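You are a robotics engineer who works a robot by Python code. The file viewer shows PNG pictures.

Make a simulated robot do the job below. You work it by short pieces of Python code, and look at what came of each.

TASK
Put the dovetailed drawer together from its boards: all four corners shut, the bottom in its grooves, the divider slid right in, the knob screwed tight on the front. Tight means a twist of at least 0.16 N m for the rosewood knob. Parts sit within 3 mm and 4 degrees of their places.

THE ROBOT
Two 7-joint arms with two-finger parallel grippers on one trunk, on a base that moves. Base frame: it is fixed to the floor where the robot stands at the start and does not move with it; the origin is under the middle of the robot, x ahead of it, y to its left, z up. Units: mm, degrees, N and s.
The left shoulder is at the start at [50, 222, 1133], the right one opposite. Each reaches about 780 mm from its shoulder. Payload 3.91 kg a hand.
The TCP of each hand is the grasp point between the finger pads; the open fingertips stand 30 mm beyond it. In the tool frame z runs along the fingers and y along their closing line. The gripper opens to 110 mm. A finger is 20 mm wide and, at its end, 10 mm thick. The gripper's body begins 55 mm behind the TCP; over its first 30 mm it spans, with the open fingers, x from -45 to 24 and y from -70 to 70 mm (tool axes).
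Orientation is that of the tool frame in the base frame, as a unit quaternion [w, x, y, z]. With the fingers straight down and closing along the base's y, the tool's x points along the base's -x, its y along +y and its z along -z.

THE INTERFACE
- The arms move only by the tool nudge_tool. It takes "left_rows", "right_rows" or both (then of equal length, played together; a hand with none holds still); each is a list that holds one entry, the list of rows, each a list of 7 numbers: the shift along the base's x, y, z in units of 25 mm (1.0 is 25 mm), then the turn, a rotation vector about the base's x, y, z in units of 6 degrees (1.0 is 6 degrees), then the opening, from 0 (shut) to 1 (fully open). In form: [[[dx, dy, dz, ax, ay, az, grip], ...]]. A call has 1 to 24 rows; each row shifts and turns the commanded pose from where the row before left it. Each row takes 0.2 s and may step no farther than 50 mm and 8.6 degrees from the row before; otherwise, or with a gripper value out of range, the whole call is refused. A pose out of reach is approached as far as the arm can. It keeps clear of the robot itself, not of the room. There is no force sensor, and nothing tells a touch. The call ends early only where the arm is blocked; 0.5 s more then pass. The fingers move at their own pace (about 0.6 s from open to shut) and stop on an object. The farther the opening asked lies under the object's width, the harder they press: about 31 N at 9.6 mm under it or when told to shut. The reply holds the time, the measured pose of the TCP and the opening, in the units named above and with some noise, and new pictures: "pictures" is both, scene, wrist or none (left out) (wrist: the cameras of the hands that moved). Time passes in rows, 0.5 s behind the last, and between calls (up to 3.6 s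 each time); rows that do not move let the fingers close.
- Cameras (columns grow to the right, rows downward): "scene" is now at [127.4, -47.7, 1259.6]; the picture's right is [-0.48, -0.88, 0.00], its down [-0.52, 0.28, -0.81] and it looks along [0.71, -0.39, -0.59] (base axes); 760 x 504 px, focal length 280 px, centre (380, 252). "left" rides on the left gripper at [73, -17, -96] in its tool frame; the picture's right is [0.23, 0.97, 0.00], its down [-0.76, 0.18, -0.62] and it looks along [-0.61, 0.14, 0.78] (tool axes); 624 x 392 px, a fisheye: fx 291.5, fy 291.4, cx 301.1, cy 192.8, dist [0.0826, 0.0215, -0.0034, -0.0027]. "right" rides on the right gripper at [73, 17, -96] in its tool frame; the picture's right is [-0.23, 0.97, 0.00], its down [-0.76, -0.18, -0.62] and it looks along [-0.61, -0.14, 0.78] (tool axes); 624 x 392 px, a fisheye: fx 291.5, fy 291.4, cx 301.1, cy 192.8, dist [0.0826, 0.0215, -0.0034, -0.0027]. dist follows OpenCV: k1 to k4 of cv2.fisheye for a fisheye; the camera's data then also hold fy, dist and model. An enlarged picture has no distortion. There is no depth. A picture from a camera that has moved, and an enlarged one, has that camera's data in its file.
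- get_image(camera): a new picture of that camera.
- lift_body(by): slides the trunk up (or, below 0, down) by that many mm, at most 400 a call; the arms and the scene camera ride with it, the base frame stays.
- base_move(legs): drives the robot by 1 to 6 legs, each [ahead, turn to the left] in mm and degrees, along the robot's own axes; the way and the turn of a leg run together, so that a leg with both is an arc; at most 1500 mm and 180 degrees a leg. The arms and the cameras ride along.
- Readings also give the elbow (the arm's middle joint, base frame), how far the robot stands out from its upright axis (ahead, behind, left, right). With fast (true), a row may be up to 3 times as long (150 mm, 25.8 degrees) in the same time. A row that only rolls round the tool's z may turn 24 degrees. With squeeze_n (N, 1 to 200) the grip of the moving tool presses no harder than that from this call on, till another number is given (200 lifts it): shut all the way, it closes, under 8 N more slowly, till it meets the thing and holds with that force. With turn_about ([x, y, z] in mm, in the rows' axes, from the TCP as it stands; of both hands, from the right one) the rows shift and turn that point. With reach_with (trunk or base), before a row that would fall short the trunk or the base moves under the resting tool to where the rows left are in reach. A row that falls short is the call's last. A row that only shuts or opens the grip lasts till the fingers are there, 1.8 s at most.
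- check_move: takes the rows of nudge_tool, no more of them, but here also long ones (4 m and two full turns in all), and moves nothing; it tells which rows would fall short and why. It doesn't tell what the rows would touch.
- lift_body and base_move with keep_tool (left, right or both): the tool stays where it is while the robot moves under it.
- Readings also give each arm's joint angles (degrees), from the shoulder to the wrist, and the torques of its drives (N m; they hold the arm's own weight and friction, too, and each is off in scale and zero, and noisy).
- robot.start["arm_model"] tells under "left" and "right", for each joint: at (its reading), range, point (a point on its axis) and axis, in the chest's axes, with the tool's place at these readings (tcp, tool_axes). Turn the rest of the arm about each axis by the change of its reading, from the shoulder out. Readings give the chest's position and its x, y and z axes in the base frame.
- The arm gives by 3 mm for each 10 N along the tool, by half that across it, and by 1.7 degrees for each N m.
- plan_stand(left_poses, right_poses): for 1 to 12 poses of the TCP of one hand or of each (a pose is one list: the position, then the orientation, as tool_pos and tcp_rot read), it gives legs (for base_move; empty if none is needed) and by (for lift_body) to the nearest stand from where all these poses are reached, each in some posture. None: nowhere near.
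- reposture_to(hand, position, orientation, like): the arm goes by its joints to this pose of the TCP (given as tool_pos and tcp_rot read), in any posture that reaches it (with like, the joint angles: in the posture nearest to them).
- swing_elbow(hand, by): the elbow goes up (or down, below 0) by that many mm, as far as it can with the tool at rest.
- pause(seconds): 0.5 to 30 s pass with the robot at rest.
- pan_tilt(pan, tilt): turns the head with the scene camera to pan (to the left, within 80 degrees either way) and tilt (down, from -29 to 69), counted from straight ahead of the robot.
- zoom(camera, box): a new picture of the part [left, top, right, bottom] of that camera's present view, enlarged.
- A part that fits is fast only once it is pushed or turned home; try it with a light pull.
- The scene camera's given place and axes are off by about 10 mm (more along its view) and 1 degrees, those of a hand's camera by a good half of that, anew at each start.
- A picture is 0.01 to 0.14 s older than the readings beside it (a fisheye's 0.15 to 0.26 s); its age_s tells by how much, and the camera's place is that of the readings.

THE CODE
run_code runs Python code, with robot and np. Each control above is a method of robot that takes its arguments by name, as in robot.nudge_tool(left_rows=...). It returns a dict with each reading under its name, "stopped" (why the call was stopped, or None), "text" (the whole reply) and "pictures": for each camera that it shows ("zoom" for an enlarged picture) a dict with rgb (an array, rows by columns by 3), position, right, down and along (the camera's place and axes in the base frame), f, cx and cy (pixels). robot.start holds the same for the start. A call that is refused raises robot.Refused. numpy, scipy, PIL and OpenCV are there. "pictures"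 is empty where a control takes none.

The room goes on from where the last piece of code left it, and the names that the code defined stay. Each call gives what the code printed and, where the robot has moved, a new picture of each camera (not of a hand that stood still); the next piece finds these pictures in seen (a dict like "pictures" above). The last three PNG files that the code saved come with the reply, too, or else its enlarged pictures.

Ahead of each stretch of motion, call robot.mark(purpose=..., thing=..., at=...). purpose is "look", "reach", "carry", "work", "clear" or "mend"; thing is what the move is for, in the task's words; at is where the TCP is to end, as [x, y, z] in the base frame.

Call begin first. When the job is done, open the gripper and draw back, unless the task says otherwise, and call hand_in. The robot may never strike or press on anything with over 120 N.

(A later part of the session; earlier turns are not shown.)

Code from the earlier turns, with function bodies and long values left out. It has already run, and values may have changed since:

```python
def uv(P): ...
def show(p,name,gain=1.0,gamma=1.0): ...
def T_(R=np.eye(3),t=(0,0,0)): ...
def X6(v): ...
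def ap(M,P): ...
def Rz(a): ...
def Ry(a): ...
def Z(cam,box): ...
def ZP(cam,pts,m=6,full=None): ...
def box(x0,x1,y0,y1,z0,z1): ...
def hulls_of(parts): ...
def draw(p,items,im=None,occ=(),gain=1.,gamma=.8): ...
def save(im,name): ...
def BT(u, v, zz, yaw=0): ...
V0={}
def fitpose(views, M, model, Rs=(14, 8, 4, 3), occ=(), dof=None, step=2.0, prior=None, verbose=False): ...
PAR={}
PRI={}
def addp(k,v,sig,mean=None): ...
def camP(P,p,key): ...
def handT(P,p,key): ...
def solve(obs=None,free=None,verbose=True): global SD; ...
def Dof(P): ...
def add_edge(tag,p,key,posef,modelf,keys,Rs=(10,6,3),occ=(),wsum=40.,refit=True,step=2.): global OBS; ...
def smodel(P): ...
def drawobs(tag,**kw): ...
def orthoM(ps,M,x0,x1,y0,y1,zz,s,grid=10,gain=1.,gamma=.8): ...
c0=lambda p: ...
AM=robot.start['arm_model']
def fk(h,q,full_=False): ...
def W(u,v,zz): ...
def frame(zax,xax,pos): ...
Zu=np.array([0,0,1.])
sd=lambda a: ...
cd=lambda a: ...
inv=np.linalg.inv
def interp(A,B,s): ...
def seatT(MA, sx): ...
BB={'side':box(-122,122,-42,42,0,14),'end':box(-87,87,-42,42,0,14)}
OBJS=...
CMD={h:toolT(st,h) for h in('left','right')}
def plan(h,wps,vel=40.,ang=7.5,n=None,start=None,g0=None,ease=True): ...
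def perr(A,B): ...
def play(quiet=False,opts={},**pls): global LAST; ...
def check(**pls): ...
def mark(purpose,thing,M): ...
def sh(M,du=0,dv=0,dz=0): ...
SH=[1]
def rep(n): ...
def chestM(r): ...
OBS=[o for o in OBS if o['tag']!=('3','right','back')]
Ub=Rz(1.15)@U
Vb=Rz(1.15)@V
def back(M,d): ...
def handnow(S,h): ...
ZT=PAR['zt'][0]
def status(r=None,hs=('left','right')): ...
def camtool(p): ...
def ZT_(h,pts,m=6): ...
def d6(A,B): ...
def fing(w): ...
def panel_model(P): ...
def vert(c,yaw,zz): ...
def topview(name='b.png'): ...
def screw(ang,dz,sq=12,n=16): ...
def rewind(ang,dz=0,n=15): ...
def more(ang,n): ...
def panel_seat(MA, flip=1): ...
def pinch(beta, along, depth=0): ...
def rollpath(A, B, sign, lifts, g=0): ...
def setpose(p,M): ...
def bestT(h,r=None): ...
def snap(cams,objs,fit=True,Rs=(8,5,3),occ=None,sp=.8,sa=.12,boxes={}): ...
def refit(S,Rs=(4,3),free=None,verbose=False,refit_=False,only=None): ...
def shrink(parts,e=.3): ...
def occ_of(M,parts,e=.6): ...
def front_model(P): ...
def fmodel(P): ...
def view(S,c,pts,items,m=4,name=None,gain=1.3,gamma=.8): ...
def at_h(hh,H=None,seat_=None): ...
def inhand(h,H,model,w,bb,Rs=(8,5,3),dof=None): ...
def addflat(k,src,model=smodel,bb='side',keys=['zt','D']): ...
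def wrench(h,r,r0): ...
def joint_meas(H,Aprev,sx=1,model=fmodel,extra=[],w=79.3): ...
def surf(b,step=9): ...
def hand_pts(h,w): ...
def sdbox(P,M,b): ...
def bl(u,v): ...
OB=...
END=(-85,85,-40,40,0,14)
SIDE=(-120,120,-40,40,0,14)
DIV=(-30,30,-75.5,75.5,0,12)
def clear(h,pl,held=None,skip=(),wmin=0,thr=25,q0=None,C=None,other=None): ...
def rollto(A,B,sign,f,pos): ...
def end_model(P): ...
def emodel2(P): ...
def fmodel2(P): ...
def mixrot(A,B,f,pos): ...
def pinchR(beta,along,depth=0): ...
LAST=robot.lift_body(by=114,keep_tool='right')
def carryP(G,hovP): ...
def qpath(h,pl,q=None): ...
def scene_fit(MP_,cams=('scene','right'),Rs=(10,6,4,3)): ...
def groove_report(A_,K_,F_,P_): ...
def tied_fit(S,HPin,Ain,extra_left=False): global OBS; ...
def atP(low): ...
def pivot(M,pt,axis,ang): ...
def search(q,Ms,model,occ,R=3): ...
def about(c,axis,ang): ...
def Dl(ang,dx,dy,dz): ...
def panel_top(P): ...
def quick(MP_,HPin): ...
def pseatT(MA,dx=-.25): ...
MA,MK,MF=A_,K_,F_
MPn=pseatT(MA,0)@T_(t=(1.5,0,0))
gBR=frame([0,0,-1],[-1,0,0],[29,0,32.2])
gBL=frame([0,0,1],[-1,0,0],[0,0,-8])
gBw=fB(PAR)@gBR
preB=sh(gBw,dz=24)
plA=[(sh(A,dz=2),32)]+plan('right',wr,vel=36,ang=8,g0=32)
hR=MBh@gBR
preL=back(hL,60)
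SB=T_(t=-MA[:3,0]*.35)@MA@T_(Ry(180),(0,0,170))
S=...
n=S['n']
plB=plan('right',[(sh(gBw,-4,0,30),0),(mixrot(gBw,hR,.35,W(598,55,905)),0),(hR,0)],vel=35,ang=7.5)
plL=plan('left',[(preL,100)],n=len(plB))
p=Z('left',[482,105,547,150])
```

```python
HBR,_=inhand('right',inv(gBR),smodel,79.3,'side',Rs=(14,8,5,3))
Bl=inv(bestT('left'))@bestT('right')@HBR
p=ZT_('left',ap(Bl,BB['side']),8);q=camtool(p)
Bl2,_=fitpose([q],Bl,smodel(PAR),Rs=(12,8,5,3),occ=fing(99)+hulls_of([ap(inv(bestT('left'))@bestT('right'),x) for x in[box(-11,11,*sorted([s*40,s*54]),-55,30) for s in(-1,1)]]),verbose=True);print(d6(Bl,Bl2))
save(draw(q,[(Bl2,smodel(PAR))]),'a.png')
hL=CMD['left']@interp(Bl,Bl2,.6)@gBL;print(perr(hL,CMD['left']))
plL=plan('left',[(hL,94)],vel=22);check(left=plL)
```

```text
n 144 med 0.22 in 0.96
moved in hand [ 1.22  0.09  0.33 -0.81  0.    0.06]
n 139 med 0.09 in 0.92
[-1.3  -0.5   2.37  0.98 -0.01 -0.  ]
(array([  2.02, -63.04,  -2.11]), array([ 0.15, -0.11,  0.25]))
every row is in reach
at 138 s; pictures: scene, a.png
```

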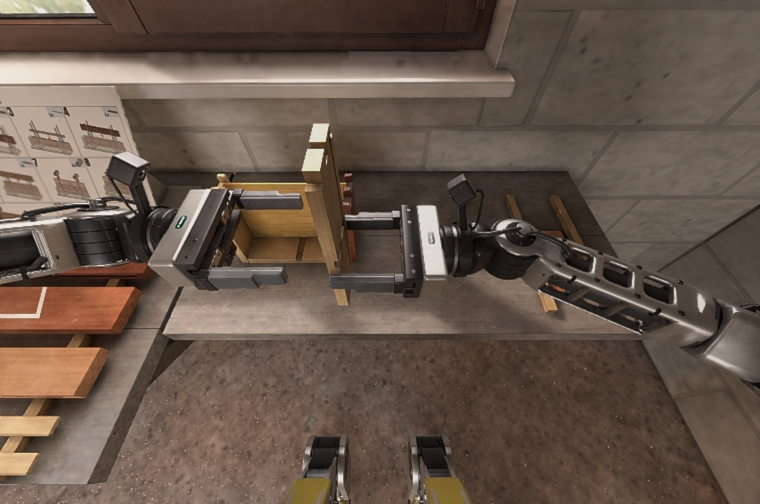

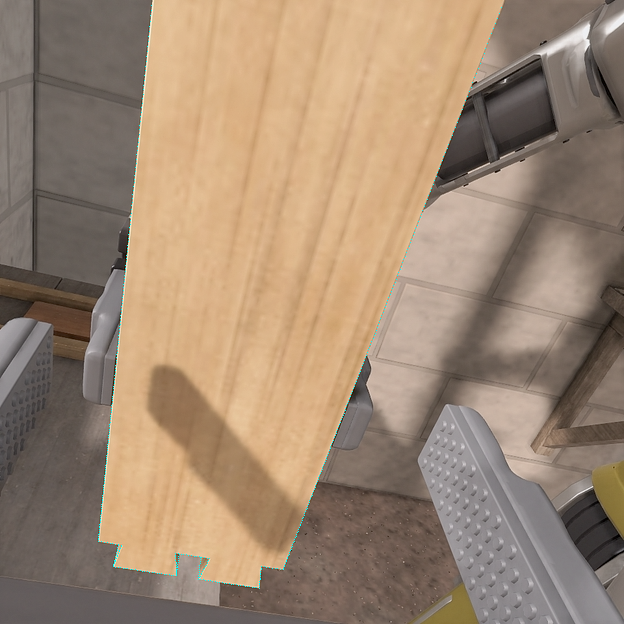

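```python
mark('reach','side',hL)
play(left=plL+[(hL,0)],opts=dict(squeeze_n=200));status(hs=['right'])
```

```text
left cmd [ 585.65   66.94 1017.89] err [-0.4   0.2   0.81] [-0.08 -0.23  0.14] fk [-1.09  1.11  0.71] [-0.11 -0.24  0.11] grip 79.5 
   q [74.1, 61.6, -106.2, 119.1, 13.6, 34.2, -131.9] tau [5.53, 0.42, 6.64, 3.12, 0.43, 0.5, -0.04] elbow [ 440.  480. 1134.]
t 140.6 chest [ 249.13    1.44 1182.2 ] stopped None
right cmd [585.65  29.81 991.  ] err [-0.23 -0.17 -0.9 ] [-0.29 -0.01  0.1 ] fk [-0.02  1.27 -1.33] [-0.14 -0.03  0.18] grip 79.3 
   q [34.1, 43.7, -63.4, 114.9, -42.7, 28.5, -87.9] tau [9.26, 0.16, 6.18, 4.71, 0.79, -0.23, 0.01] elbow [ 445. -410.  999.]
t 140.6 chest [ 249.13    1.44 1182.2 ] stopped None
at 141 s; pictures: scene, right, left
```

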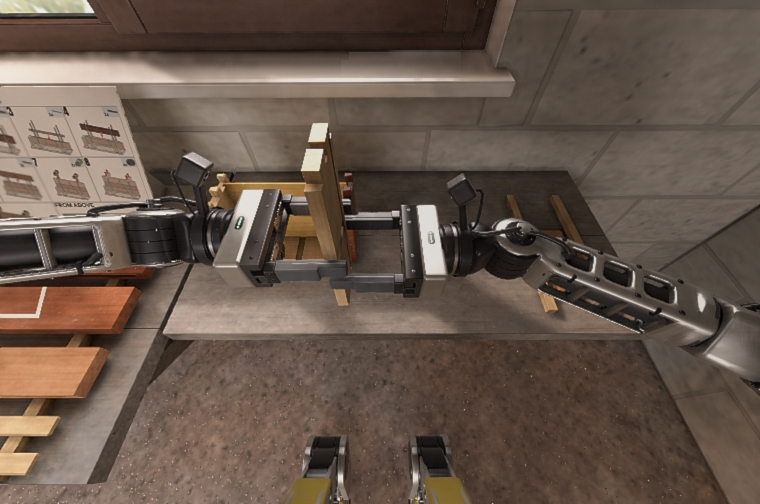

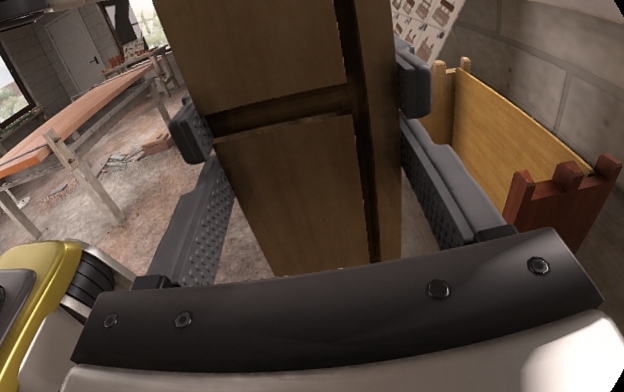

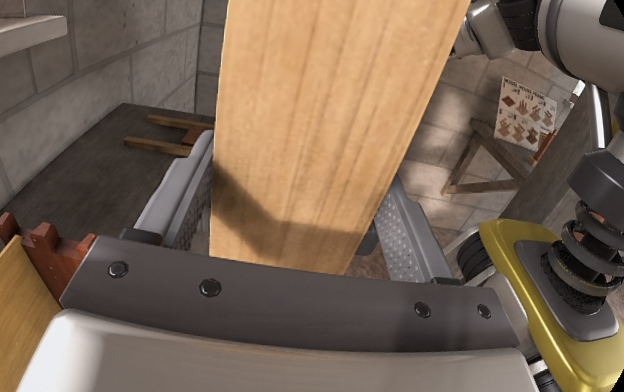

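```python
HBL=interp(inv(gBL),inv(bestT('left'))@bestT('right')@HBR,.4);print(d6(inv(gBL),HBL))
hL=CMD['left'];hovB=sh(SB,dz=14+6)@inv(HBL);A=CMD['right']
watch=frame(Vb*cd(8)-Zu*sd(8),Zu,W(728,-105,985))
plR=[(A,100)]+plan('right',[(back(A,100),100),(watch,100)],vel=38,ang=8,g0=100)
plC=plan('left',[(mixrot(hL,hovB,.1,hL[:3,3]+W(0,35,8)),0),(mixrot(hL,hovB,.78,W(612,165,1050)),0),(sh(hovB,-15,0,25),0),(hovB,0)],vel=35,ang=7.5)
plC=[(hL,0)]*3+plC
clear('right',plR,skip=['B','lefthand'],thr=40);clear('left',plC,held=(HBL,SIDE),skip=['B','lefthand'],wmin=80,thr=30)
print(min(sdbox(ap(Mr,np.vstack(list(hand_pts('right',100).values()))),Ml@HBL,SIDE).min() for (Ml,_),(Mr,_) in list(zip(plC,plR+[plR[-1]]*20))[2:]))
check(left=plC,right=plR)
```

```text
[ 0.47  0.04 -1.14 -0.24 -0.08 -0.1 ]
right 9 rows; ik err 0.0 end q [ 45.  46. -54.  83. -37.  62. -89.] {}
left 18 rows; ik err 0.0 end q [ 115.   26. -131.   87.  -64.   64.  -44.] {('held', 'back'): (np.float64(5.8), 17), ('held', 'front'): (np.float64(6.0), 17), ('finger', 'panel'): (np.float64(14.1), 17), ('held', 'panel'): (np.float64(15.1), 17)}
39.58255072726768
every row is in reach
at 141 s; pictures: scene
```

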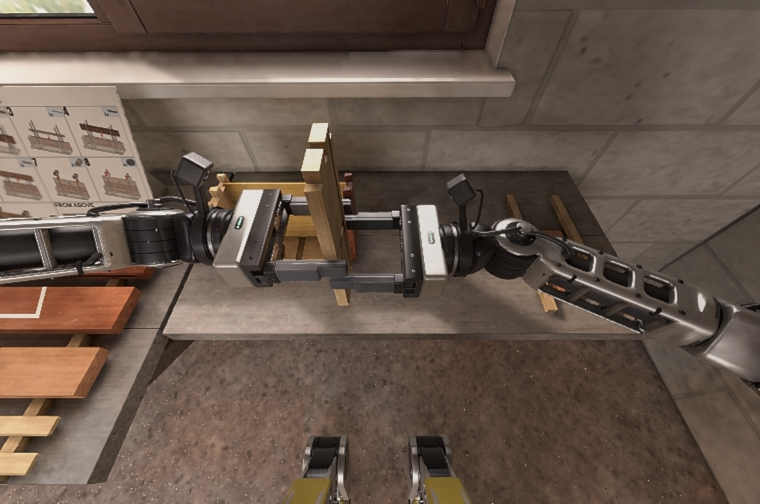

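```python
mark('carry','side',hovB)
play(left=plC,right=plR)
def lid_fit(HB,cams=('scene','left','right'),first=True):
    global OBS
    n=str(SH[0]+1);MBn=bestT('left')@HB
    for k,M,m,b in(('K',MK,emodel2,'end'),('F',MF,fmodel2,'end'),('A',MA,smodel,'side'),('L',MBn,smodel,'side')): OBJS[k+n]=((lambda P,M=M:M),m,b,[])
    occ=occ_of(MK,emodel2(PAR)[1],1.2)+occ_of(MA,smodel(PAR)[1],1.2)+occ_of(MF,fmodel2(PAR)[1],1.2)+occ_of(MPn,panel_model(PAR)[1],.3)+occ_of(MBn,smodel(PAR)[1],1.5)
    S=snap(cams,{'scene':['A'+n,'K'+n,'F'+n,'L'+n],'left':['L'+n],'right':['F'+n,'K'+n,'L'+n]},occ=occ,fit=False,sp=1.2)
    addp('tA'+n,np.zeros(6),[.3,.3,.15,.05,.05,.2]);addp('tF'+n,np.zeros(6),[.15,.3,.5,.3,.5,.1],mean=d6(seatT(MA,1),MF));addp('tK'+n,np.zeros(6),[.15,.3,.5,.3,.5,.1],mean=d6(seatT(MA,-1),MK));addp('tL'+n,np.zeros(6),[2,.4,2,.3,1,.3])
    for k in('tF'+n,'tK'+n): PAR[k][:]=PRI[k][0]
    Ain=MA.copy();fa=lambda P:Ain@X6(P['tA'+n]);ff=lambda P:seatT(fa(P),1)@X6(P['tF'+n]);fk_=lambda P:seatT(fa(P),-1)@X6(P['tK'+n])
    fl=lambda P:handT(P,S['left'],n+'left')@HB@X6(P['tL'+n])
    spec={'A':(fa,smodel,['tA'+n]),'F':(ff,fmodel2,['tA'+n,'tF'+n]),'K':(fk_,emodel2,['tA'+n,'tK'+n]),'L':(fl,smodel,['tL'+n,n+'left'])}
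    for it in range(5):
        for key,p in S.items():
            if not isinstance(key,tuple): continue
            c,k=key;f,m,ks=spec[k[0]]
            if it==0 and k[0]=='L': continue
            add_edge((n,c,k),p,n+c,f,m,ks,Rs=(12,8,5,3),occ=S['occ'],refit=(it==0 and k[0]!='L' and key!=('right','K'+n)) or (it==1 and k[0]=='L'))
        solve(obs=[o for o in OBS if o['tag'][0]==n],free=['t'+x+n for x in 'AFKL']+[n+c for c in cams],verbose=False)
    rep(n)
    for k in['t'+x+n for x in 'AFKL']+[n+c for c in cams]: print(k,PAR[k])
    A_,K_,F_,L_=fa(PAR),fk_(PAR),ff(PAR),fl(PAR)
    print('lid root in front frame (71,0,14 when home)',ap(inv(F_)@L_,[-106,0,14]),' in back frame (-71,0,14)',ap(inv(K_)@L_,[106,0,14]),'lid vs seat',d6(A_@T_(Ry(180),(0,0,170)),L_))
    return S,A_,K_,F_,L_
S,A_,K_,F_,L_=lid_fit(HBL);n=S['n']
items=[(L_,smodel(PAR),(255,0,255)),(F_,fmodel2(PAR)),(K_,emodel2(PAR))]
JF=ap(F_,box(65,108,-42,42,-2,25));JK=ap(K_,box(-108,-65,-42,42,-2,25))
save(np.hstack([view(S,'scene',JK,items,m=2),view(S,'scene',JF,items,m=2)]),'a.png');save(view(S,'right',JF,items,m=3),'b.png')
```

```text
left cmd [740.82 175.6  976.23] err [-1.83  1.51  0.97] [ 0.07 -0.12 -0.16] fk [-1.51  1.64  1.78] [ 0.02 -0.03 -0.22] grip 79.5 
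   q [112.3, 28.6, -126.4, 87.8, -67.6, 67.3, -42.4] tau [10.0, -0.53, 7.56, -2.51, -0.08, -0.07, -0.02] elbow [ 544.  360. 1272.]
right cmd [ 728. -105.  985.] err [ 2.33 -0.32 -0.5 ] [-0.22  0.05 -0.15] fk [ 1.51  1.35 -0.88] [-0.23  0.03  0.04] grip 100.3 
   q [45.6, 45.9, -54.4, 82.5, -36.6, 61.6, -89.2] tau [12.23, 1.51, 6.45, 3.26, 1.06, 0.1, 0.0] elbow [ 477. -421. 1038.]
t 144.9 chest [ 249.17    1.35 1182.2 ] stopped None
('29', 'scene', 'A29') 245 med 0.27 in 0.9
('29', 'scene', 'K29') 100 med 0.2 in 0.89
('29', 'scene', 'F29') 263 med 0.35 in 0.84
('29', 'scene', 'L29') 279 med 0.15 in 0.95
('29', 'left', 'L29') 34 med 0.18 in 1.0
('29', 'right', 'F29') 286 med 0.32 in 0.85
('29', 'right', 'K29') 12 med 0.54 in 0.83
('29', 'right', 'L29') 248 med 0.41 in 0.9
tA29 [-0.03  0.01 -0.01  0.03 -0.01 -0.15]
tF29 [ 0.05  0.01 -0.42  0.12  0.06 -0.03]
tK29 [-0.22  0.19 -1.27  0.02  0.13  0.07]
tL29 [ 0.63  0.18  0.42  0.62 -0.22 -0.14]
29scene [ 0.12  0.52 -0.55  0.04 -0.03  0.06]
29left [-0.23 -0.6  -0.65 -0.1  -0.01 -0.11]
29right [-0.33  0.02 -0.6   0.01 -0.05  0.12]
lid root in front frame (71,0,14 when home) [93.08 -0.45 17.27]  in back frame (-71,0,14) [-92.37  -1.3   12.31] lid vs seat [  2.78  -0.7  -21.85   0.71  -0.16  -0.19]
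at 145 s; pictures: scene, right, left, a.png, b.png
```

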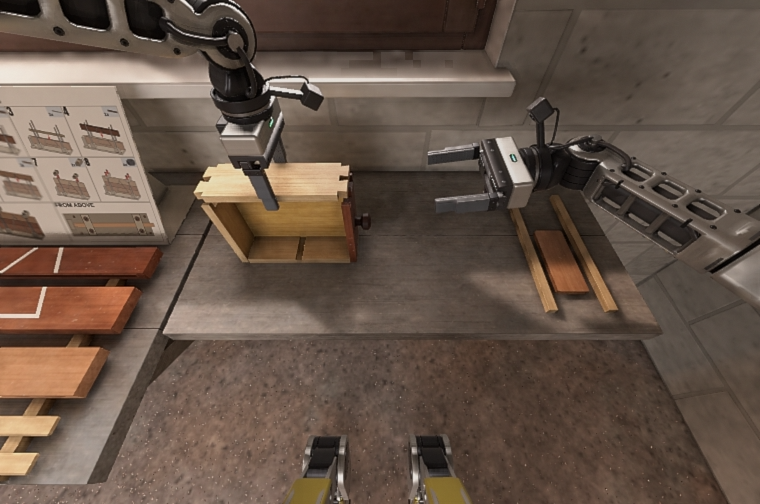

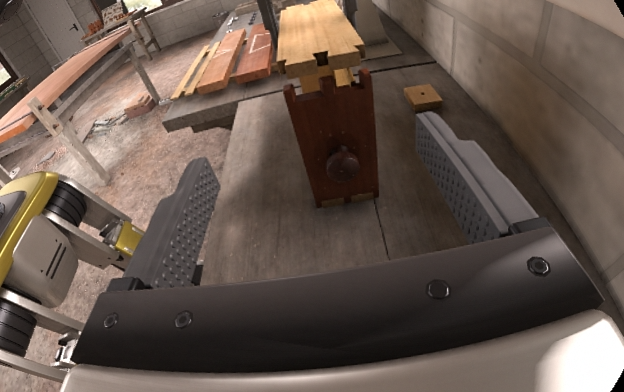

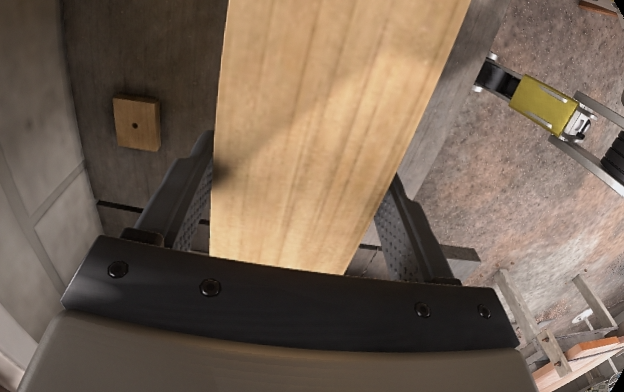

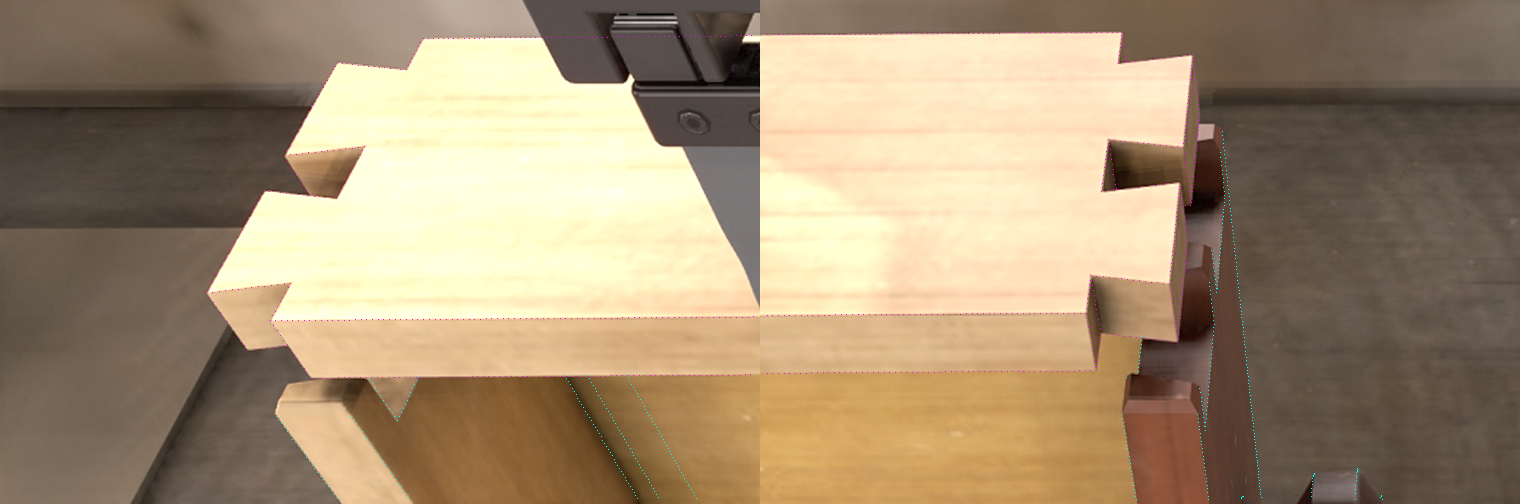

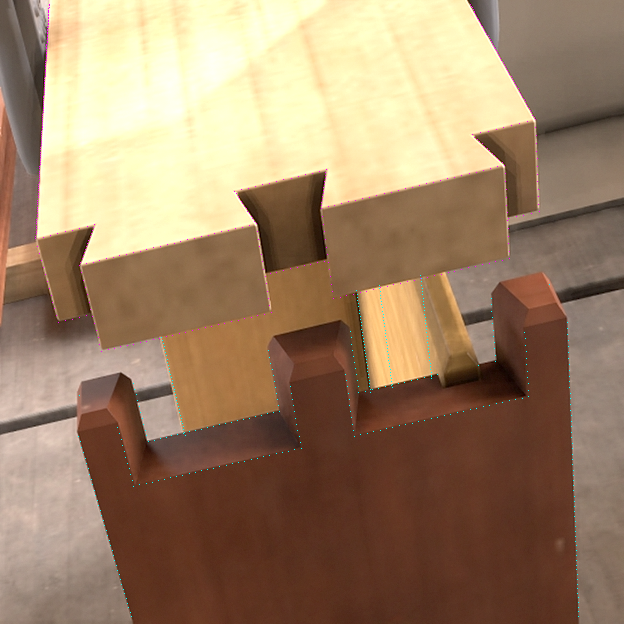

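```python
MA,MK,MF=A_,K_,F_
def lid_target(MA,MF,MK):
    a=ap(MF,[71,0,14]);b=ap(MK,[-71,0,14]);x=(b-a)/np.linalg.norm(b-a);x[2]=0;x/=np.linalg.norm(x)
    c=(a+b)/2;c[2]=MA[2,3]+170
    return T_(np.stack([x,np.cross(-Zu,x),-Zu],1),c)
SB=lid_target(MA,MF,MK);HBL=inv(handnow(S,'left'))@L_;Hc=inv(CMD['left'])@L_
def atB(hh): return sh(SB,dz=hh)@inv(Hc)
mark('work','side onto pins',atB(0))
play(left=[(interp(CMD['left'],atB(16.5),.6),0),(atB(16.5),0)])
S,A_,K_,F_,L_=lid_fit(HBL);n=S['n'];save(view(S,'right',JF,[],m=3),'b.png')
```

```text
left cmd [741.48 173.09 970.88] err [-1.82  0.14  0.72] [ 0.04 -0.17  0.13] fk [-0.18  0.66  1.55] [ 0.03 -0.23  0.02] grip 79.5 
   q [110.4, 29.1, -124.2, 88.3, -70.8, 67.6, -40.5] tau [9.71, -0.87, 7.74, -2.32, -0.02, 0.01, -0.04] elbow [ 547.  360. 1265.]
t 145.7 chest [ 250.33    1.   1181.9 ] stopped None
few ('30', 'right', 'K30')
few ('30', 'right', 'K30')
few ('30', 'right', 'K30')
few ('30', 'right', 'K30')
('30', 'scene', 'A30') 247 med 0.22 in 0.89
('30', 'scene', 'K30') 94 med 0.21 in 0.87
('30', 'scene', 'F30') 259 med 0.29 in 0.86
('30', 'scene', 'L30') 284 med 0.21 in 0.95
('30', 'left', 'L30') 35 med 0.2 in 0.97
('30', 'right', 'F30') 281 med 0.33 in 0.82
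('30', 'right', 'L30') 248 med 0.33 in 0.91
tA30 [ 0.04  0.12 -0.    0.02 -0.    0.07]
tF30 [ 0.02 -0.05 -0.37  0.07  0.01 -0.06]
tK30 [-0.23  0.26 -1.36  0.01  0.12  0.09]
tL30 [0.95 0.1  0.04 0.38 0.08 0.01]
30scene [-0.16 -0.12 -0.57 -0.02  0.02  0.01]
30left [-0.34  0.99 -0.3  -0.07 -0.12 -0.08]
30right [-0.53 -0.69  0.27 -0.03 -0.07  0.06]
lid root in front frame (71,0,14 when home) [86.45 -0.17 14.75]  in back frame (-71,0,14) [-87.11  -0.82  14.81] lid vs seat [  0.31  -0.48 -15.89   0.15   0.23  -0.1 ]
at 146 s; pictures: scene, left, b.png
```

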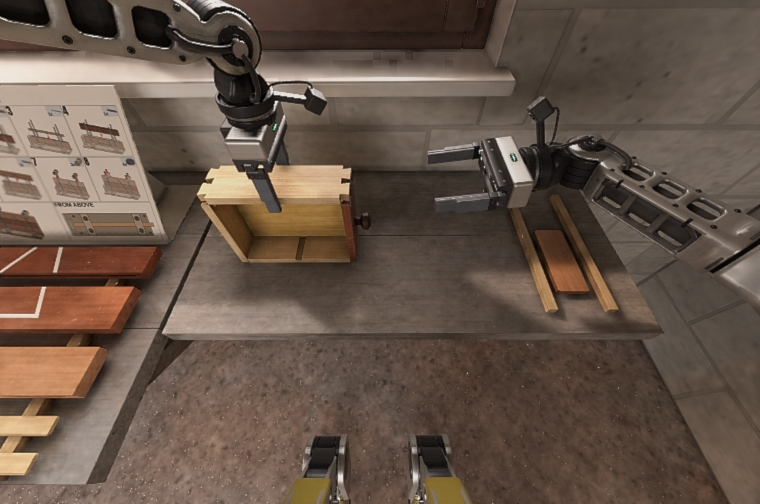

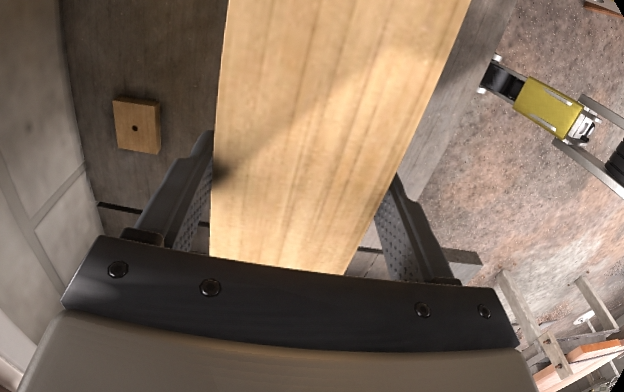

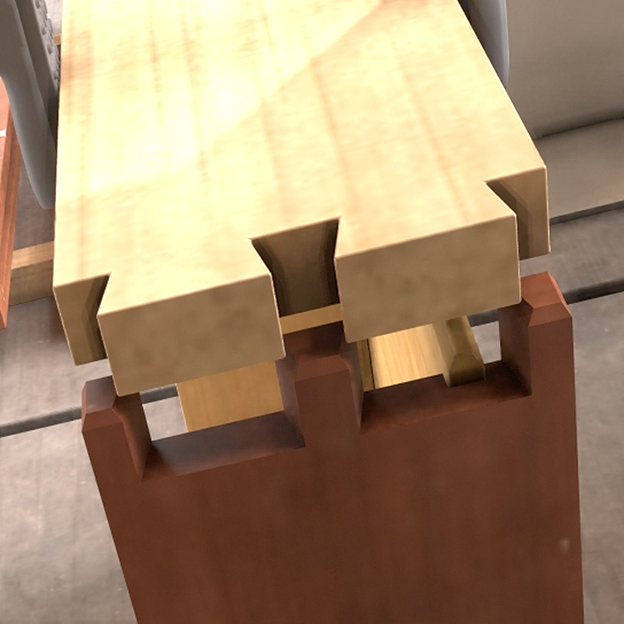

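```python
MA,MK,MF=A_,K_,F_;R_free=LAST
SB=lid_target(MA,MF,MK);HBL=inv(handnow(S,'left'))@L_;Hc=inv(CMD['left'])@L_
play(left=[(atB(x),0) for x in(14.8,13.3,11.8,10,7.5,5,2.5,0,-2,-3.5)]);print(wrench('left',LAST,R_free))
S,A_,K_,F_,L_=lid_fit(HBL);n=S['n']
JF=ap(F_,box(55,90,-42,42,-2,25));JK=ap(K_,box(-90,-55,-42,42,-2,25))
save(np.hstack([view(S,'scene',JK,[],m=2,gain=1.),view(S,'scene',JF,[],m=2,gain=1.)]),'a.png');save(view(S,'right',JF,[],m=3),'b.png')
```

```text
left cmd [741.92 173.19 951.5 ] err [-2.22 -0.06  4.7 ] [0.25 0.27 0.15] fk [-1.81 -0.04  4.65] [0.23 0.23 0.23] grip 79.5 
   q [108.3, 28.6, -124.5, 87.3, -71.7, 66.4, -40.6] tau [6.7, -0.53, 4.66, -3.01, -0.63, -0.53, -0.03] elbow [ 549.  357. 1257.]
t 147.9 chest [ 247.7     0.24 1181.2 ] stopped None
(array([ 4.61,  1.2 , -9.94]), array([-0.11, -0.01,  0.01]))
few ('31', 'right', 'K31')
few ('31', 'right', 'K31')
few ('31', 'right', 'K31')
few ('31', 'right', 'K31')
few ('31', 'right', 'K31')
('31', 'scene', 'A31') 250 med 0.31 in 0.9
('31', 'scene', 'K31') 87 med 0.19 in 0.95
('31', 'scene', 'F31') 258 med 0.37 in 0.84
('31', 'scene', 'L31') 262 med 0.17 in 0.95
('31', 'left', 'L31') 35 med 0.11 in 1.0
('31', 'right', 'F31') 252 med 0.46 in 0.73
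('31', 'right', 'L31') 236 med 0.29 in 0.93
tA31 [-0.01 -0.03 -0.01 -0.02 -0.01 -0.04]
tF31 [ 0.09  0.1  -0.5   0.04  0.16 -0.01]
tK31 [-0.22  0.41 -0.97 -0.02  0.38  0.08]
tL31 [ 0.13 -0.06  0.01 -0.33 -0.16  0.04]
31scene [ 0.08  0.77 -0.43  0.07 -0.01  0.03]
31left [-0.05 -0.82 -0.56  0.05 -0.08 -0.07]
31right [ 0.42  0.52 -0.24 -0.04 -0.06  0.06]
lid root in front frame (71,0,14 when home) [70.85  0.35 14.36]  in back frame (-71,0,14) [-71.04  -0.17  14.84] lid vs seat [-0.35  0.28 -0.07 -0.05  0.05 -0.08]
at 148 s; pictures: scene, left, a.png, b.png
```

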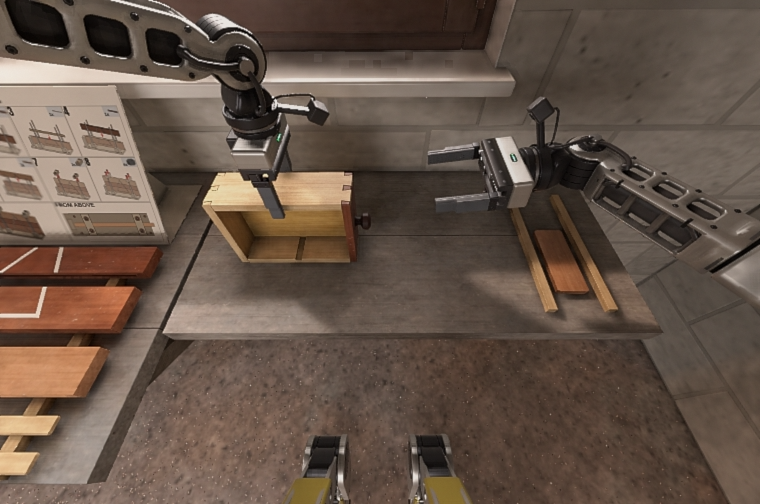

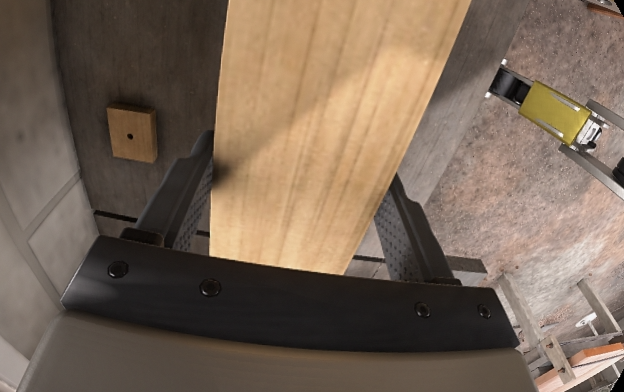

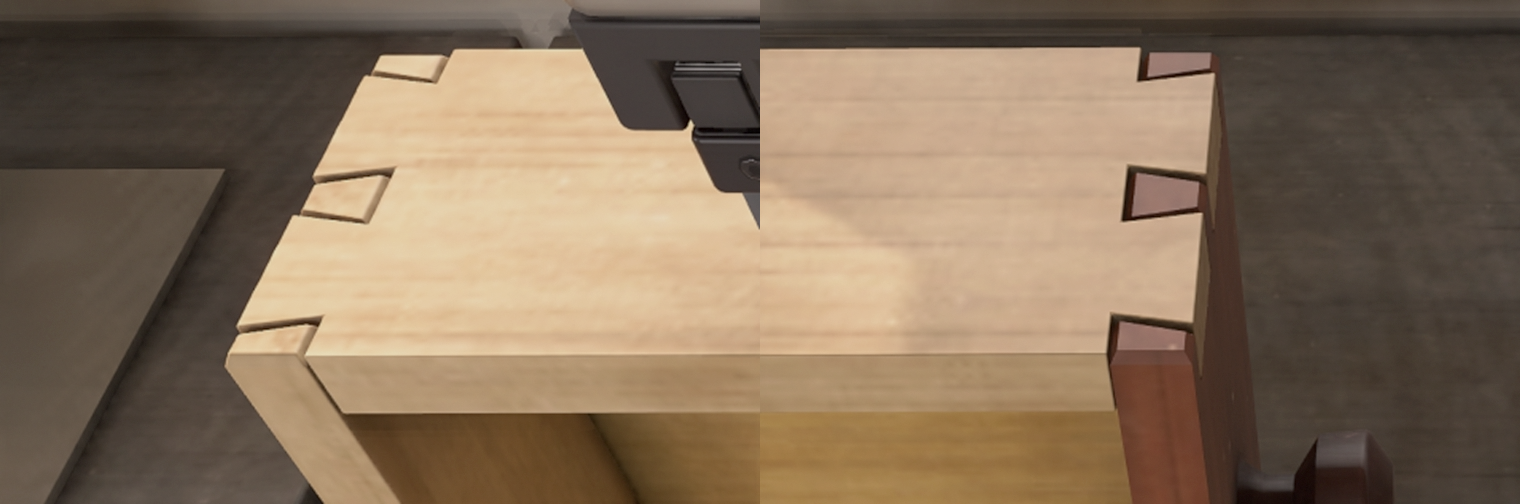

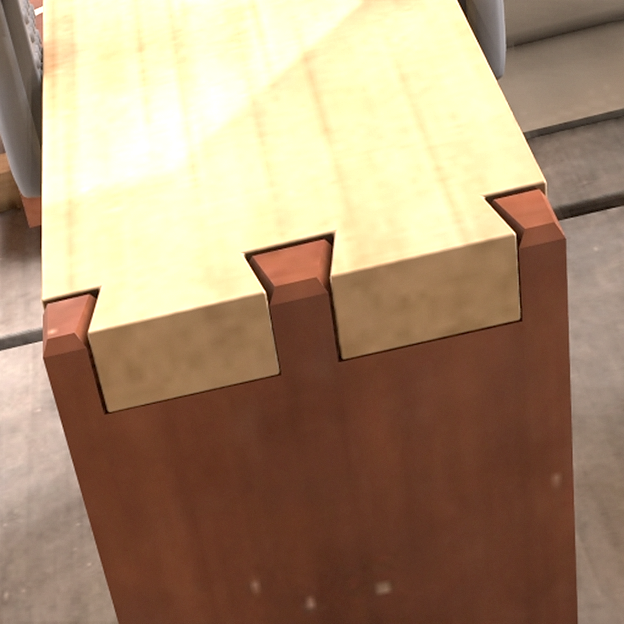

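```python
MA,MK,MF,ML=A_,K_,F_,L_;n=S['n']
addp('DD',[60,151,12,1.5,3],[1,1,.5,.5,.7])
def div_model(P):
    lx,ly,t,c,cl=P['DD'];x,y=lx/2,ly/2;E=[]
    for zz in(0,t):
        for s in(-1,1): E+=[((-x+cl+1,s*y,zz),(x-cl-1,s*y,zz))]
    for s in(-1,1):
        for zz in(0,t): E+=[((s*(x-cl),-y+4,zz),(s*(x-cl),y-4,zz))]
    return np.array(E,float),[np.vstack([box(-x+cl,x-cl,-y,y,0,t),box(-x,x,-y+c,y-c,c,t-c)])]
Md=BT(712,-365,ZT,1.15)
p=ZP('scene',ap(Md,box(-65,65,-120,120,0,14)),3,S['scene']);q=camP(PAR,p,n+'scene')
p2=ZP('scene',ap(Md,box(-35,35,-80,-60,0,14)),2,S['scene']);show(p2,'b.png',1.3)
save(np.hstack([orthoM([q],Md,-70,75,-125,110,12,4,10,1.3),orthoM([c0(V0['scene','div'])],Md,-70,75,-125,110,12,4,10,1.3)]),'a.png')
```

```text
at 148 s; pictures: b.png, a.png
```

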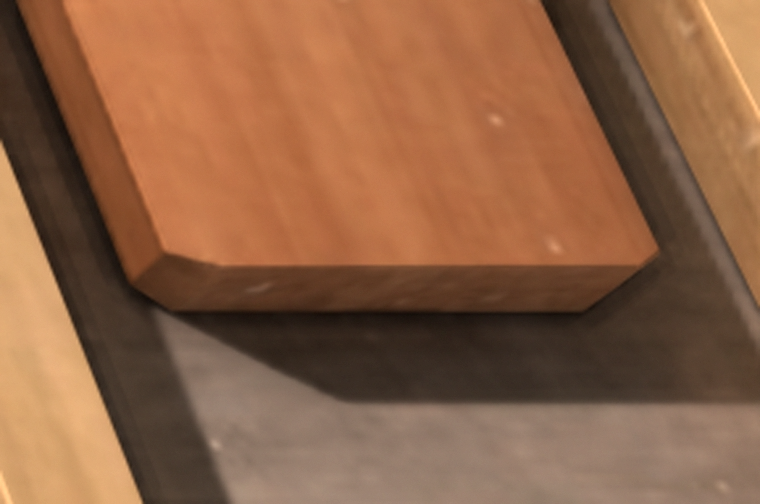

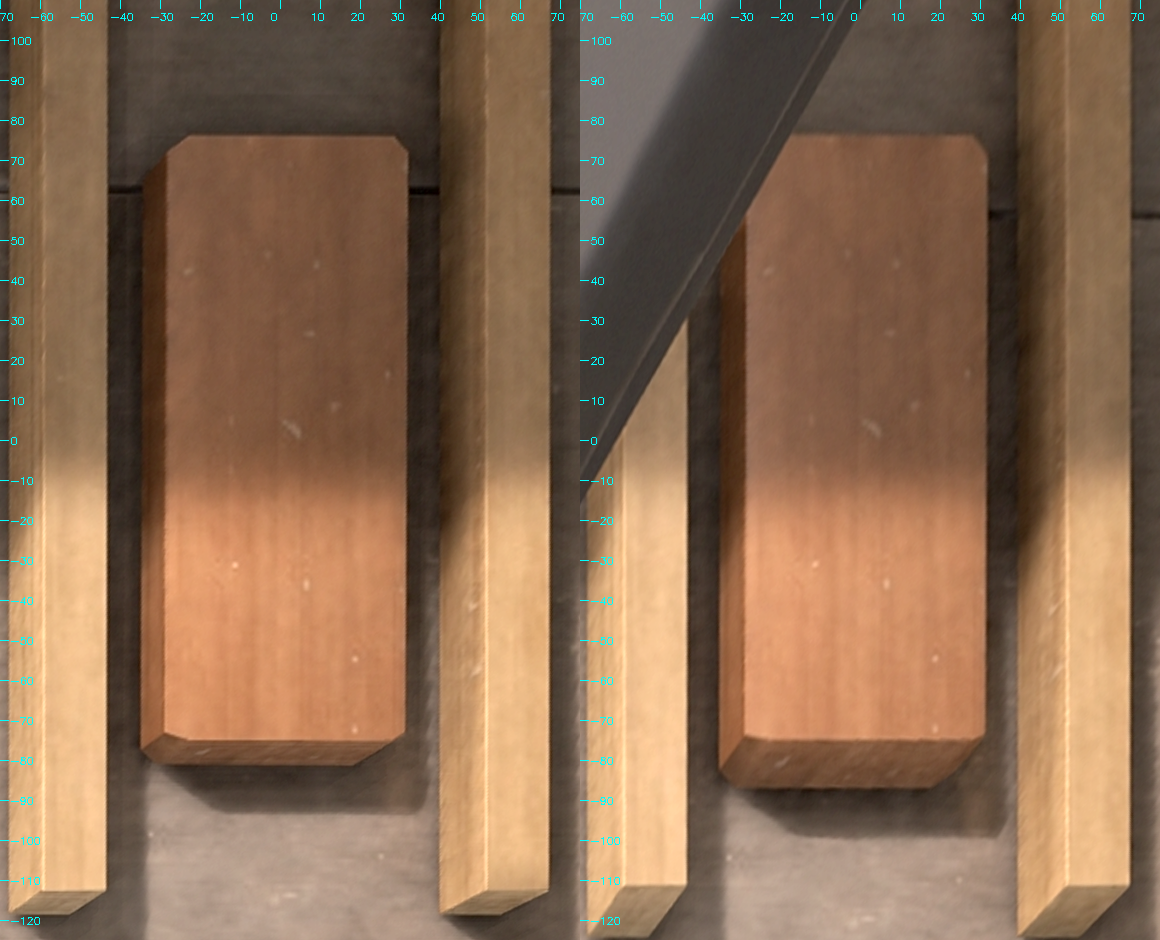

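```python
addp('DD',[60.2,151,12,2,4.7,3.2],[.5,.5,.3,.4,.5,.4])
def div_model(P):
    lx,ly,t,c,cl,ce=P['DD'];x,y=lx/2,ly/2;E=[]
    for zz in(0,t):
        for s in(-1,1): E+=[((-x+cl,s*y,zz),(x-cl,s*y,zz))]
    for s in(-1,1):
        for zz in(c,t-c): E+=[((s*x,-y+ce,zz),(s*x,y-ce,zz))]
    return np.array(E,float),[np.vstack([box(-x+cl,x-cl,-y,y,0,t),box(-x,x,-y+ce,y-ce,c,t-c)])]
BB['div']=box(-32,32,-77,77,0,12)
Md=Md@T_(t=(3.1,.5,0));Md,_=fitpose([q],Md,div_model(PAR),dof=[0,1,5],Rs=(5,3),verbose=True);print(uv(Md[:3,3]));save(draw(q,[(Md,div_model(PAR))]),'a.png')
M00=BT(712,-365,ZT,1.15)
OB.update(div=(Md,DIV),B=(ML,SIDE),A=(MA,SIDE),front=(MF,END),back=(MK,END),batten1=(M00,(-59.5,-43.3,-113,198,0,12.5)),batten2=(M00,(52,68,-113,198,0,12.5)));OB.pop('lefthand',None)
gDR=frame([0,0,-1],[0,1,0],[0,-31,32.2])
def divframe(heading,pos): # divider upright; its -x or +x edge toward the robot
    f=Rz(heading)@Ub;l=Rz(heading)@Vb;zax=-l;y=Zu;x=np.cross(y,zax);return T_(np.stack([x,y,zax],1),pos)@T_(t=(0,0,-6))
Dh=divframe(-20,W(603,185,890));print('div x axis',uv(Dh[:3,0]))
gDL=frame([1,0,0],[0,1,0],[-30.1+6,0,6])
Dseat=divframe(0,ap(MA,[0,-40+30.4,85]));Dseat[:3,:3]=np.stack([MA[:3,1],Zu,np.cross(MA[:3,1],Zu)],1);Dseat[:3,3]=ap(MA,[0,-40+30.4,85])-6*Dseat[:3,2]
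gDw=Md@gDR;preD=sh(gDw,dz=22);A=CMD['right']
plR1=plan('right',[(mixrot(A,preD,.75,W(690,-310,900)),75),(sh(preD,dz=18),67),(preD,67)],vel=38,ang=8)
q_=clear('right',plR1+plan('right',[(gDw,67)],start=preD,g0=67),thr=20)
hR=Dh@gDR;hL=Dh@gDL;preL=back(hL,50)
plR2=plan('right',[(sh(gDw,dz=35),0),(mixrot(gDw,hR,.45,W(620,-150,900)),0),(hR,0)],start=gDw,g0=0,vel=38,ang=8)
q2=clear('right',plR2,held=(inv(gDR),DIV),skip=['div'],wmin=60,q0=q_,thr=30);qpath('right',plR2[::2]+plR2[-1:],q_)
A=CMD['left']
plL1=[(sh(A,dz=4),100)]+plan('left',[(sh(A,dz=50),100),(mixrot(A,preL,.35,W(620,235,1010)),70),(preL,40)],vel=36,ang=8,g0=100)
q3=clear('left',plL1[1:]+plan('left',[(hL,36)],start=preL,g0=40),q0=LAST['left_joint angles'],thr=30);qpath('left',plL1[::2]+plL1[-1:])
ins=[(T_(t=-MA[:3,1]*66)@Dseat@gDL,0),(Dseat@gDL,0)]
clear('left',plan('left',ins,start=hL,g0=0),wmin=12,q0=q3,thr=30)
check(left=plL1+plan('left',[(hL,36)]+ins,start=preL,g0=40));check(right=plR1+plR2)
```

```text
n 110 med 0.22 in 0.96
[ 712.6  -367.78  779.05]
div x axis [ 0.95 -0.32  0.  ]
right 18 rows; ik err 0.0 end q [  60.   65.  -84.   90. -103.   69.   27.] {('finger', 'bench'): (np.float64(2.2), 17), ('finger', 'batten1'): (np.float64(2.4), 17), ('finger', 'div'): (np.float64(3.5), 17), ('finger', 'batten2'): (np.float64(5.8), 17)}
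right 17 rows; ik err 1.3 end q [  24.   16.  -74.   90. -159.   -8.    7.] {('finger', 'batten1'): (np.float64(8.6), 0), ('finger', 'batten2'): (np.float64(11.3), 0), ('held', 'batten1'): (np.float64(14.8), 1), ('held', 'bench'): (np.float64(16.6), 0), ('finger', 'bench'): (np.float64(18.8), 0), ('held', 'batten2'): (np.float64(19.3), 0), ('held', 'front'): (np.float64(23.1), 11), ('held', 'B'): (np.float64(23.6), 11)}
[  62.   66.  -84.   91. -102.   71.   28.] | [  61.   72.  -82.  108. -105.   63.   32.] | [  57.   74.  -81.  121. -114.   51.   37.] | [  52.   71.  -82.  130. -131.   40.   46.] | [  43.   63.  -80.  131. -153.   34.   54.] | [  26.   49.  -67.  125. -164.   29.   44.] | [  17.   34.  -63.  115. -164.   18.   24.] | [  20.   23.  -69.  100. -161.    2.   11.] | [  24.   16.  -74.   90. -158.   -8.    6.] | [  25.   17.  -75.   90. -154.   -9.    2.] | 
left 20 rows; ik err 256.7 end q [ 134.  147. -147.  144. -147.   -2.  -35.] {('finger', 'B'): (np.float64(7.5), 1), ('finger', 'panel'): (np.float64(23.6), 1)}
[ 107.   29. -123.   87.  -73.   67.  -41.] | [ 112.   33. -120.   92.  -72.   70.  -39.] | [ 116.   52. -121.  112.  -81.   60.  -27.] | [ 117.   71. -122.  128.  -93.   51.  -17.] | [ 110.   86. -124.  138. -110.   40.   -7.] | [ 102.   94. -131.  143. -146.   23.   20.] | [ 125.  116. -147.  144. -164.   15.   28.] | [ 122.  142. -147.  144. -164.    3.    0.] | [ 122.  147. -147.  141. -163.  -11.  -11.] | [ 122.  147. -147.  141. -159.  -14.  -17.] | 
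left 6 rows; ik err 422.5 end q [ 170.  147. -147.  144. -164.   31.  -22.] {('finger', 'panel'): (np.float64(24.6), 5)}
left hand would fall short: row 7, 8, 9, 10, 11, 12, 13 (row 7: joint 3, 4, 5 at its end (1 is at the shoulder); short by 22.0 mm and 10.0 degrees; another posture of the arm reaches the last pose; with reach_with the robot looks for a place from which the rows are in reach)
every row is in reach
at 148 s; pictures: scene, a.png
```

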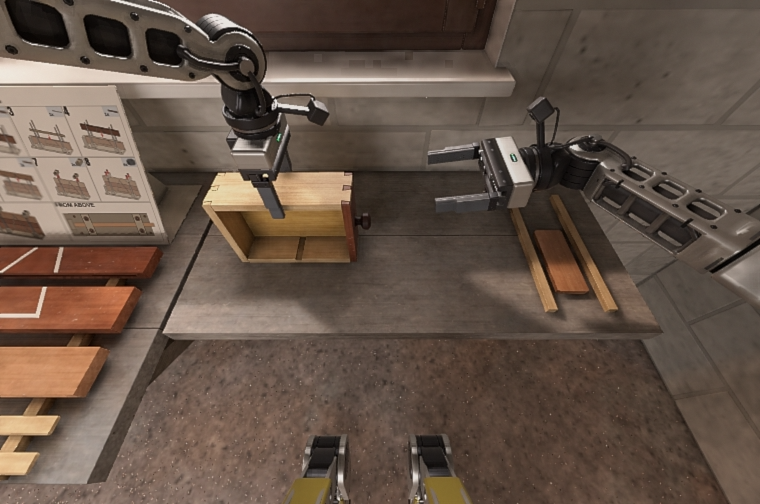

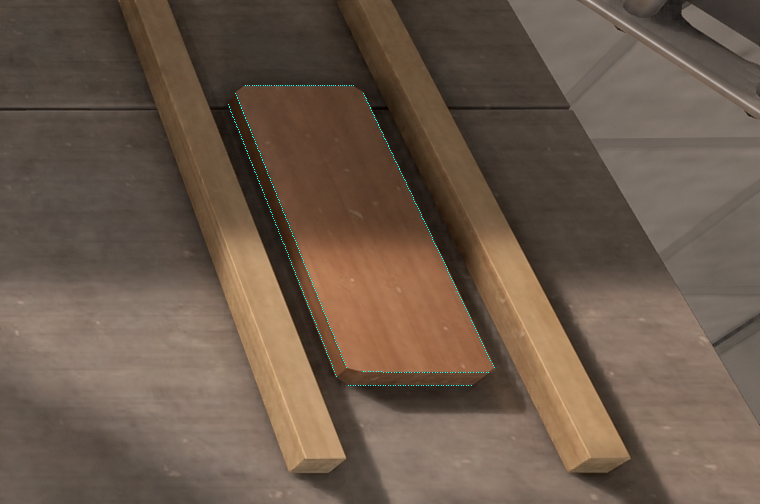

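```python
status()
print(list(OB.keys()))
print('Md',np.round(Md,3)); print('Dseat',np.round(Dseat,3)); print(uv(Dseat[:3,3]))
print(DIV)
im=robot.get_image(camera='scene')
save(im['pictures']['scene']['rgb'],'a.png')
```

```text
left cmd [741.92 173.19 951.5 ] err [-2.22 -0.06  4.7 ] [0.25 0.27 0.15] fk [-1.81 -0.04  4.65] [0.23 0.23 0.23] grip 79.5 
   q [108.3, 28.6, -124.5, 87.3, -71.7, 66.4, -40.6] tau [6.7, -0.53, 4.66, -3.01, -0.63, -0.53, -0.03] elbow [ 549.  357. 1257.]
right cmd [ 728. -105.  985.] err [ 1.12  0.67 -0.9 ] [-0.1   0.09  0.09] fk [ 0.28  0.31 -1.32] [-0.22 -0.04  0.04] grip 100.3 
   q [45.6, 45.9, -54.4, 82.5, -36.6, 61.6, -89.2] tau [12.02, 1.6, 6.25, 3.33, 1.05, 0.07, 0.01] elbow [ 475. -420. 1037.]
t 147.9 chest [ 247.7     0.24 1181.2 ] stopped None
['wall', 'sill', 'bench', 'lbench', 'lstuff', 'sheet', 'batten1', 'batten2', 'block', 'A', 'B', 'front', 'knob', 'back', 'panel', 'div']
Md [[  -0.4     0.92    0.    495.92]
 [  -0.92   -0.4     0.   -630.18]
 [   0.      0.      1.    779.05]
 [   0.      0.      0.      1.  ]]
Dseat [[   0.92    0.     -0.4   740.52]
 [  -0.4     0.     -0.92 -137.98]
 [  -0.      1.      0.    864.35]
 [   0.      0.      0.      1.  ]]
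[731.06 181.53 864.35]
(-30, 30, -75.5, 75.5, 0, 12)
at 148 s; pictures: a.png
```

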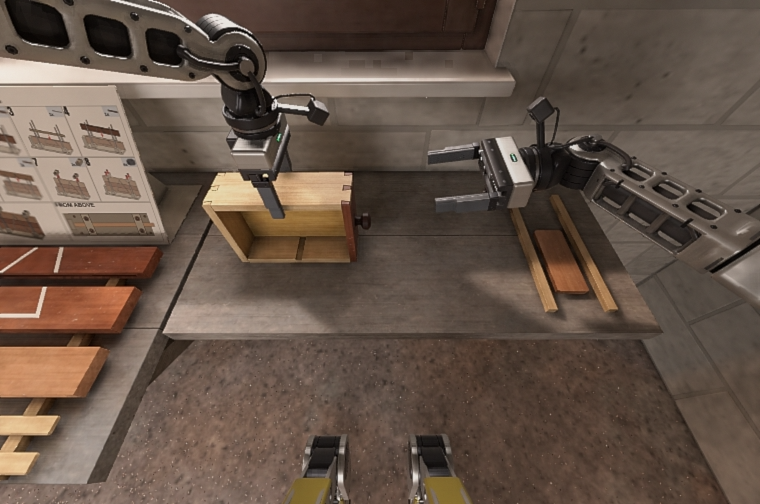

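```python
for h in ('left','right'): print(h,np.array(AM[h]['range']).tolist())
C=chestM(LAST)
for h in ('left','right'):
    M,pts,axs=fk(h,LAST[h+'_joint angles'],True);print(h,[uv(p).round(0).tolist() for p in ap(C,pts)])
print('gDR',gDR.round(2),'gDL',gDL.round(2),sep='\n')
print('preD',uv(preD[:3,3]),preD[:3,:3].round(2))
print({k:(uv(M[:3,3]).round(1).tolist(),b) for k,(M,b) in OB.items()})
```

```text
left [[-66.0, 170.0], [-23.0, 147.0], [-147.0, 147.0], [2.0, 144.0], [-164.0, 164.0], [-115.0, 115.0], [-172.0, 172.0]]
right [[-66.0, 170.0], [-23.0, 147.0], [-147.0, 147.0], [2.0, 144.0], [-164.0, 164.0], [-115.0, 115.0], [-172.0, 172.0]]
left [[293.0, 159.0, 1181.0], [292.0, 224.0, 1181.0], [365.0, 268.0, 1206.0], [547.0, 359.0, 1255.0], [619.0, 306.0, 1224.0], [739.0, 172.0, 1146.0], [739.0, 173.0, 1091.0]]
right [[302.0, -156.0, 1181.0], [304.0, -221.0, 1181.0], [350.0, -283.0, 1138.0], [474.0, -418.0, 1037.0], [562.0, -389.0, 1022.0], [732.0, -293.0, 1011.0], [731.0, -238.0, 1003.0]]
gDR
[[  0.    1.    0.    0. ]
 [  1.   -0.    0.  -31. ]
 [  0.    0.   -1.   32.2]
 [  0.    0.    0.    1. ]]
gDL
[[  0.    0.    1.  -24.1]
 [  1.    0.    0.    0. ]
 [  0.    1.    0.    6. ]
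 [  0.    0.    0.    1. ]]
preD [ 681.6  -368.25  833.25] [[ 0.92 -0.4   0.  ]
 [-0.4  -0.92  0.  ]
 [ 0.    0.   -1.  ]]
{'wall': ([0.0, 0.0, 0.0], (-2000, 2000, np.float64(999.9205762613541), np.float64(1099.9205762613542), 0, 2000)), 'sill': ([0.0, 0.0, 0.0], (-1500, np.float64(261.98939850398443), np.float64(943.531936434332), np.float64(999.9205762613541), 1002, 1031)), 'bench': ([0.0, 0.0, 0.0], (np.float64(-385.8778709701799), np.float64(513.9408496737899), np.float64(552.0382797565118), np.float64(999.9205762613541), 745, np.float64(779.0534394266027))), 'lbench': ([0.0, 0.0, 0.0], (-1500, np.float64(-385.8778709701799), 320, np.float64(999.9205762613541), 745, np.float64(779.0534394266027))), 'lstuff': ([0.0, 0.0, 0.0], (-900, np.float64(-400.8778709701799), 400, 760, np.float64(779.0534394266027), 835)), 'sheet': ([0.0, 0.0, 0.0], (-900, -450, 735, 950, np.float64(779.0534394266027), 1050)), 'batten1': ([712.0, -365.0, 779.1], (-59.5, -43.3, -113, 198, 0, 12.5)), 'batten2': ([712.0, -365.0, 779.1], (52, 68, -113, 198, 0, 12.5)), 'block': ([907.5, 262.9, 779.1], (-30, 30, -25, 25, 0, 14)), 'A': ([740.7, 175.6, 779.3], (-120, 120, -40, 40, 0, 14)), 'B': ([741.1, 175.4, 949.4], (-120, 120, -40, 40, 0, 14)), 'front': ([743.1, 55.2, 864.5], (-85, 85, -40, 40, 0, 14)), 'knob': ([742.7, 55.3, 865.1], (-17, 17, -17, 17, -31, 0)), 'back': ([738.9, 296.7, 864.5], (-85, 85, -40, 40, 0, 14)), 'panel': ([767.7, 176.2, 864.5], (-75.7, 75.7, -111, 111, 0, 6)), 'div': ([712.6, -367.8, 779.1], (-30, 30, -75.5, 75.5, 0, 12))}
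at 148 s; pictures: none, as the robot has not moved
```

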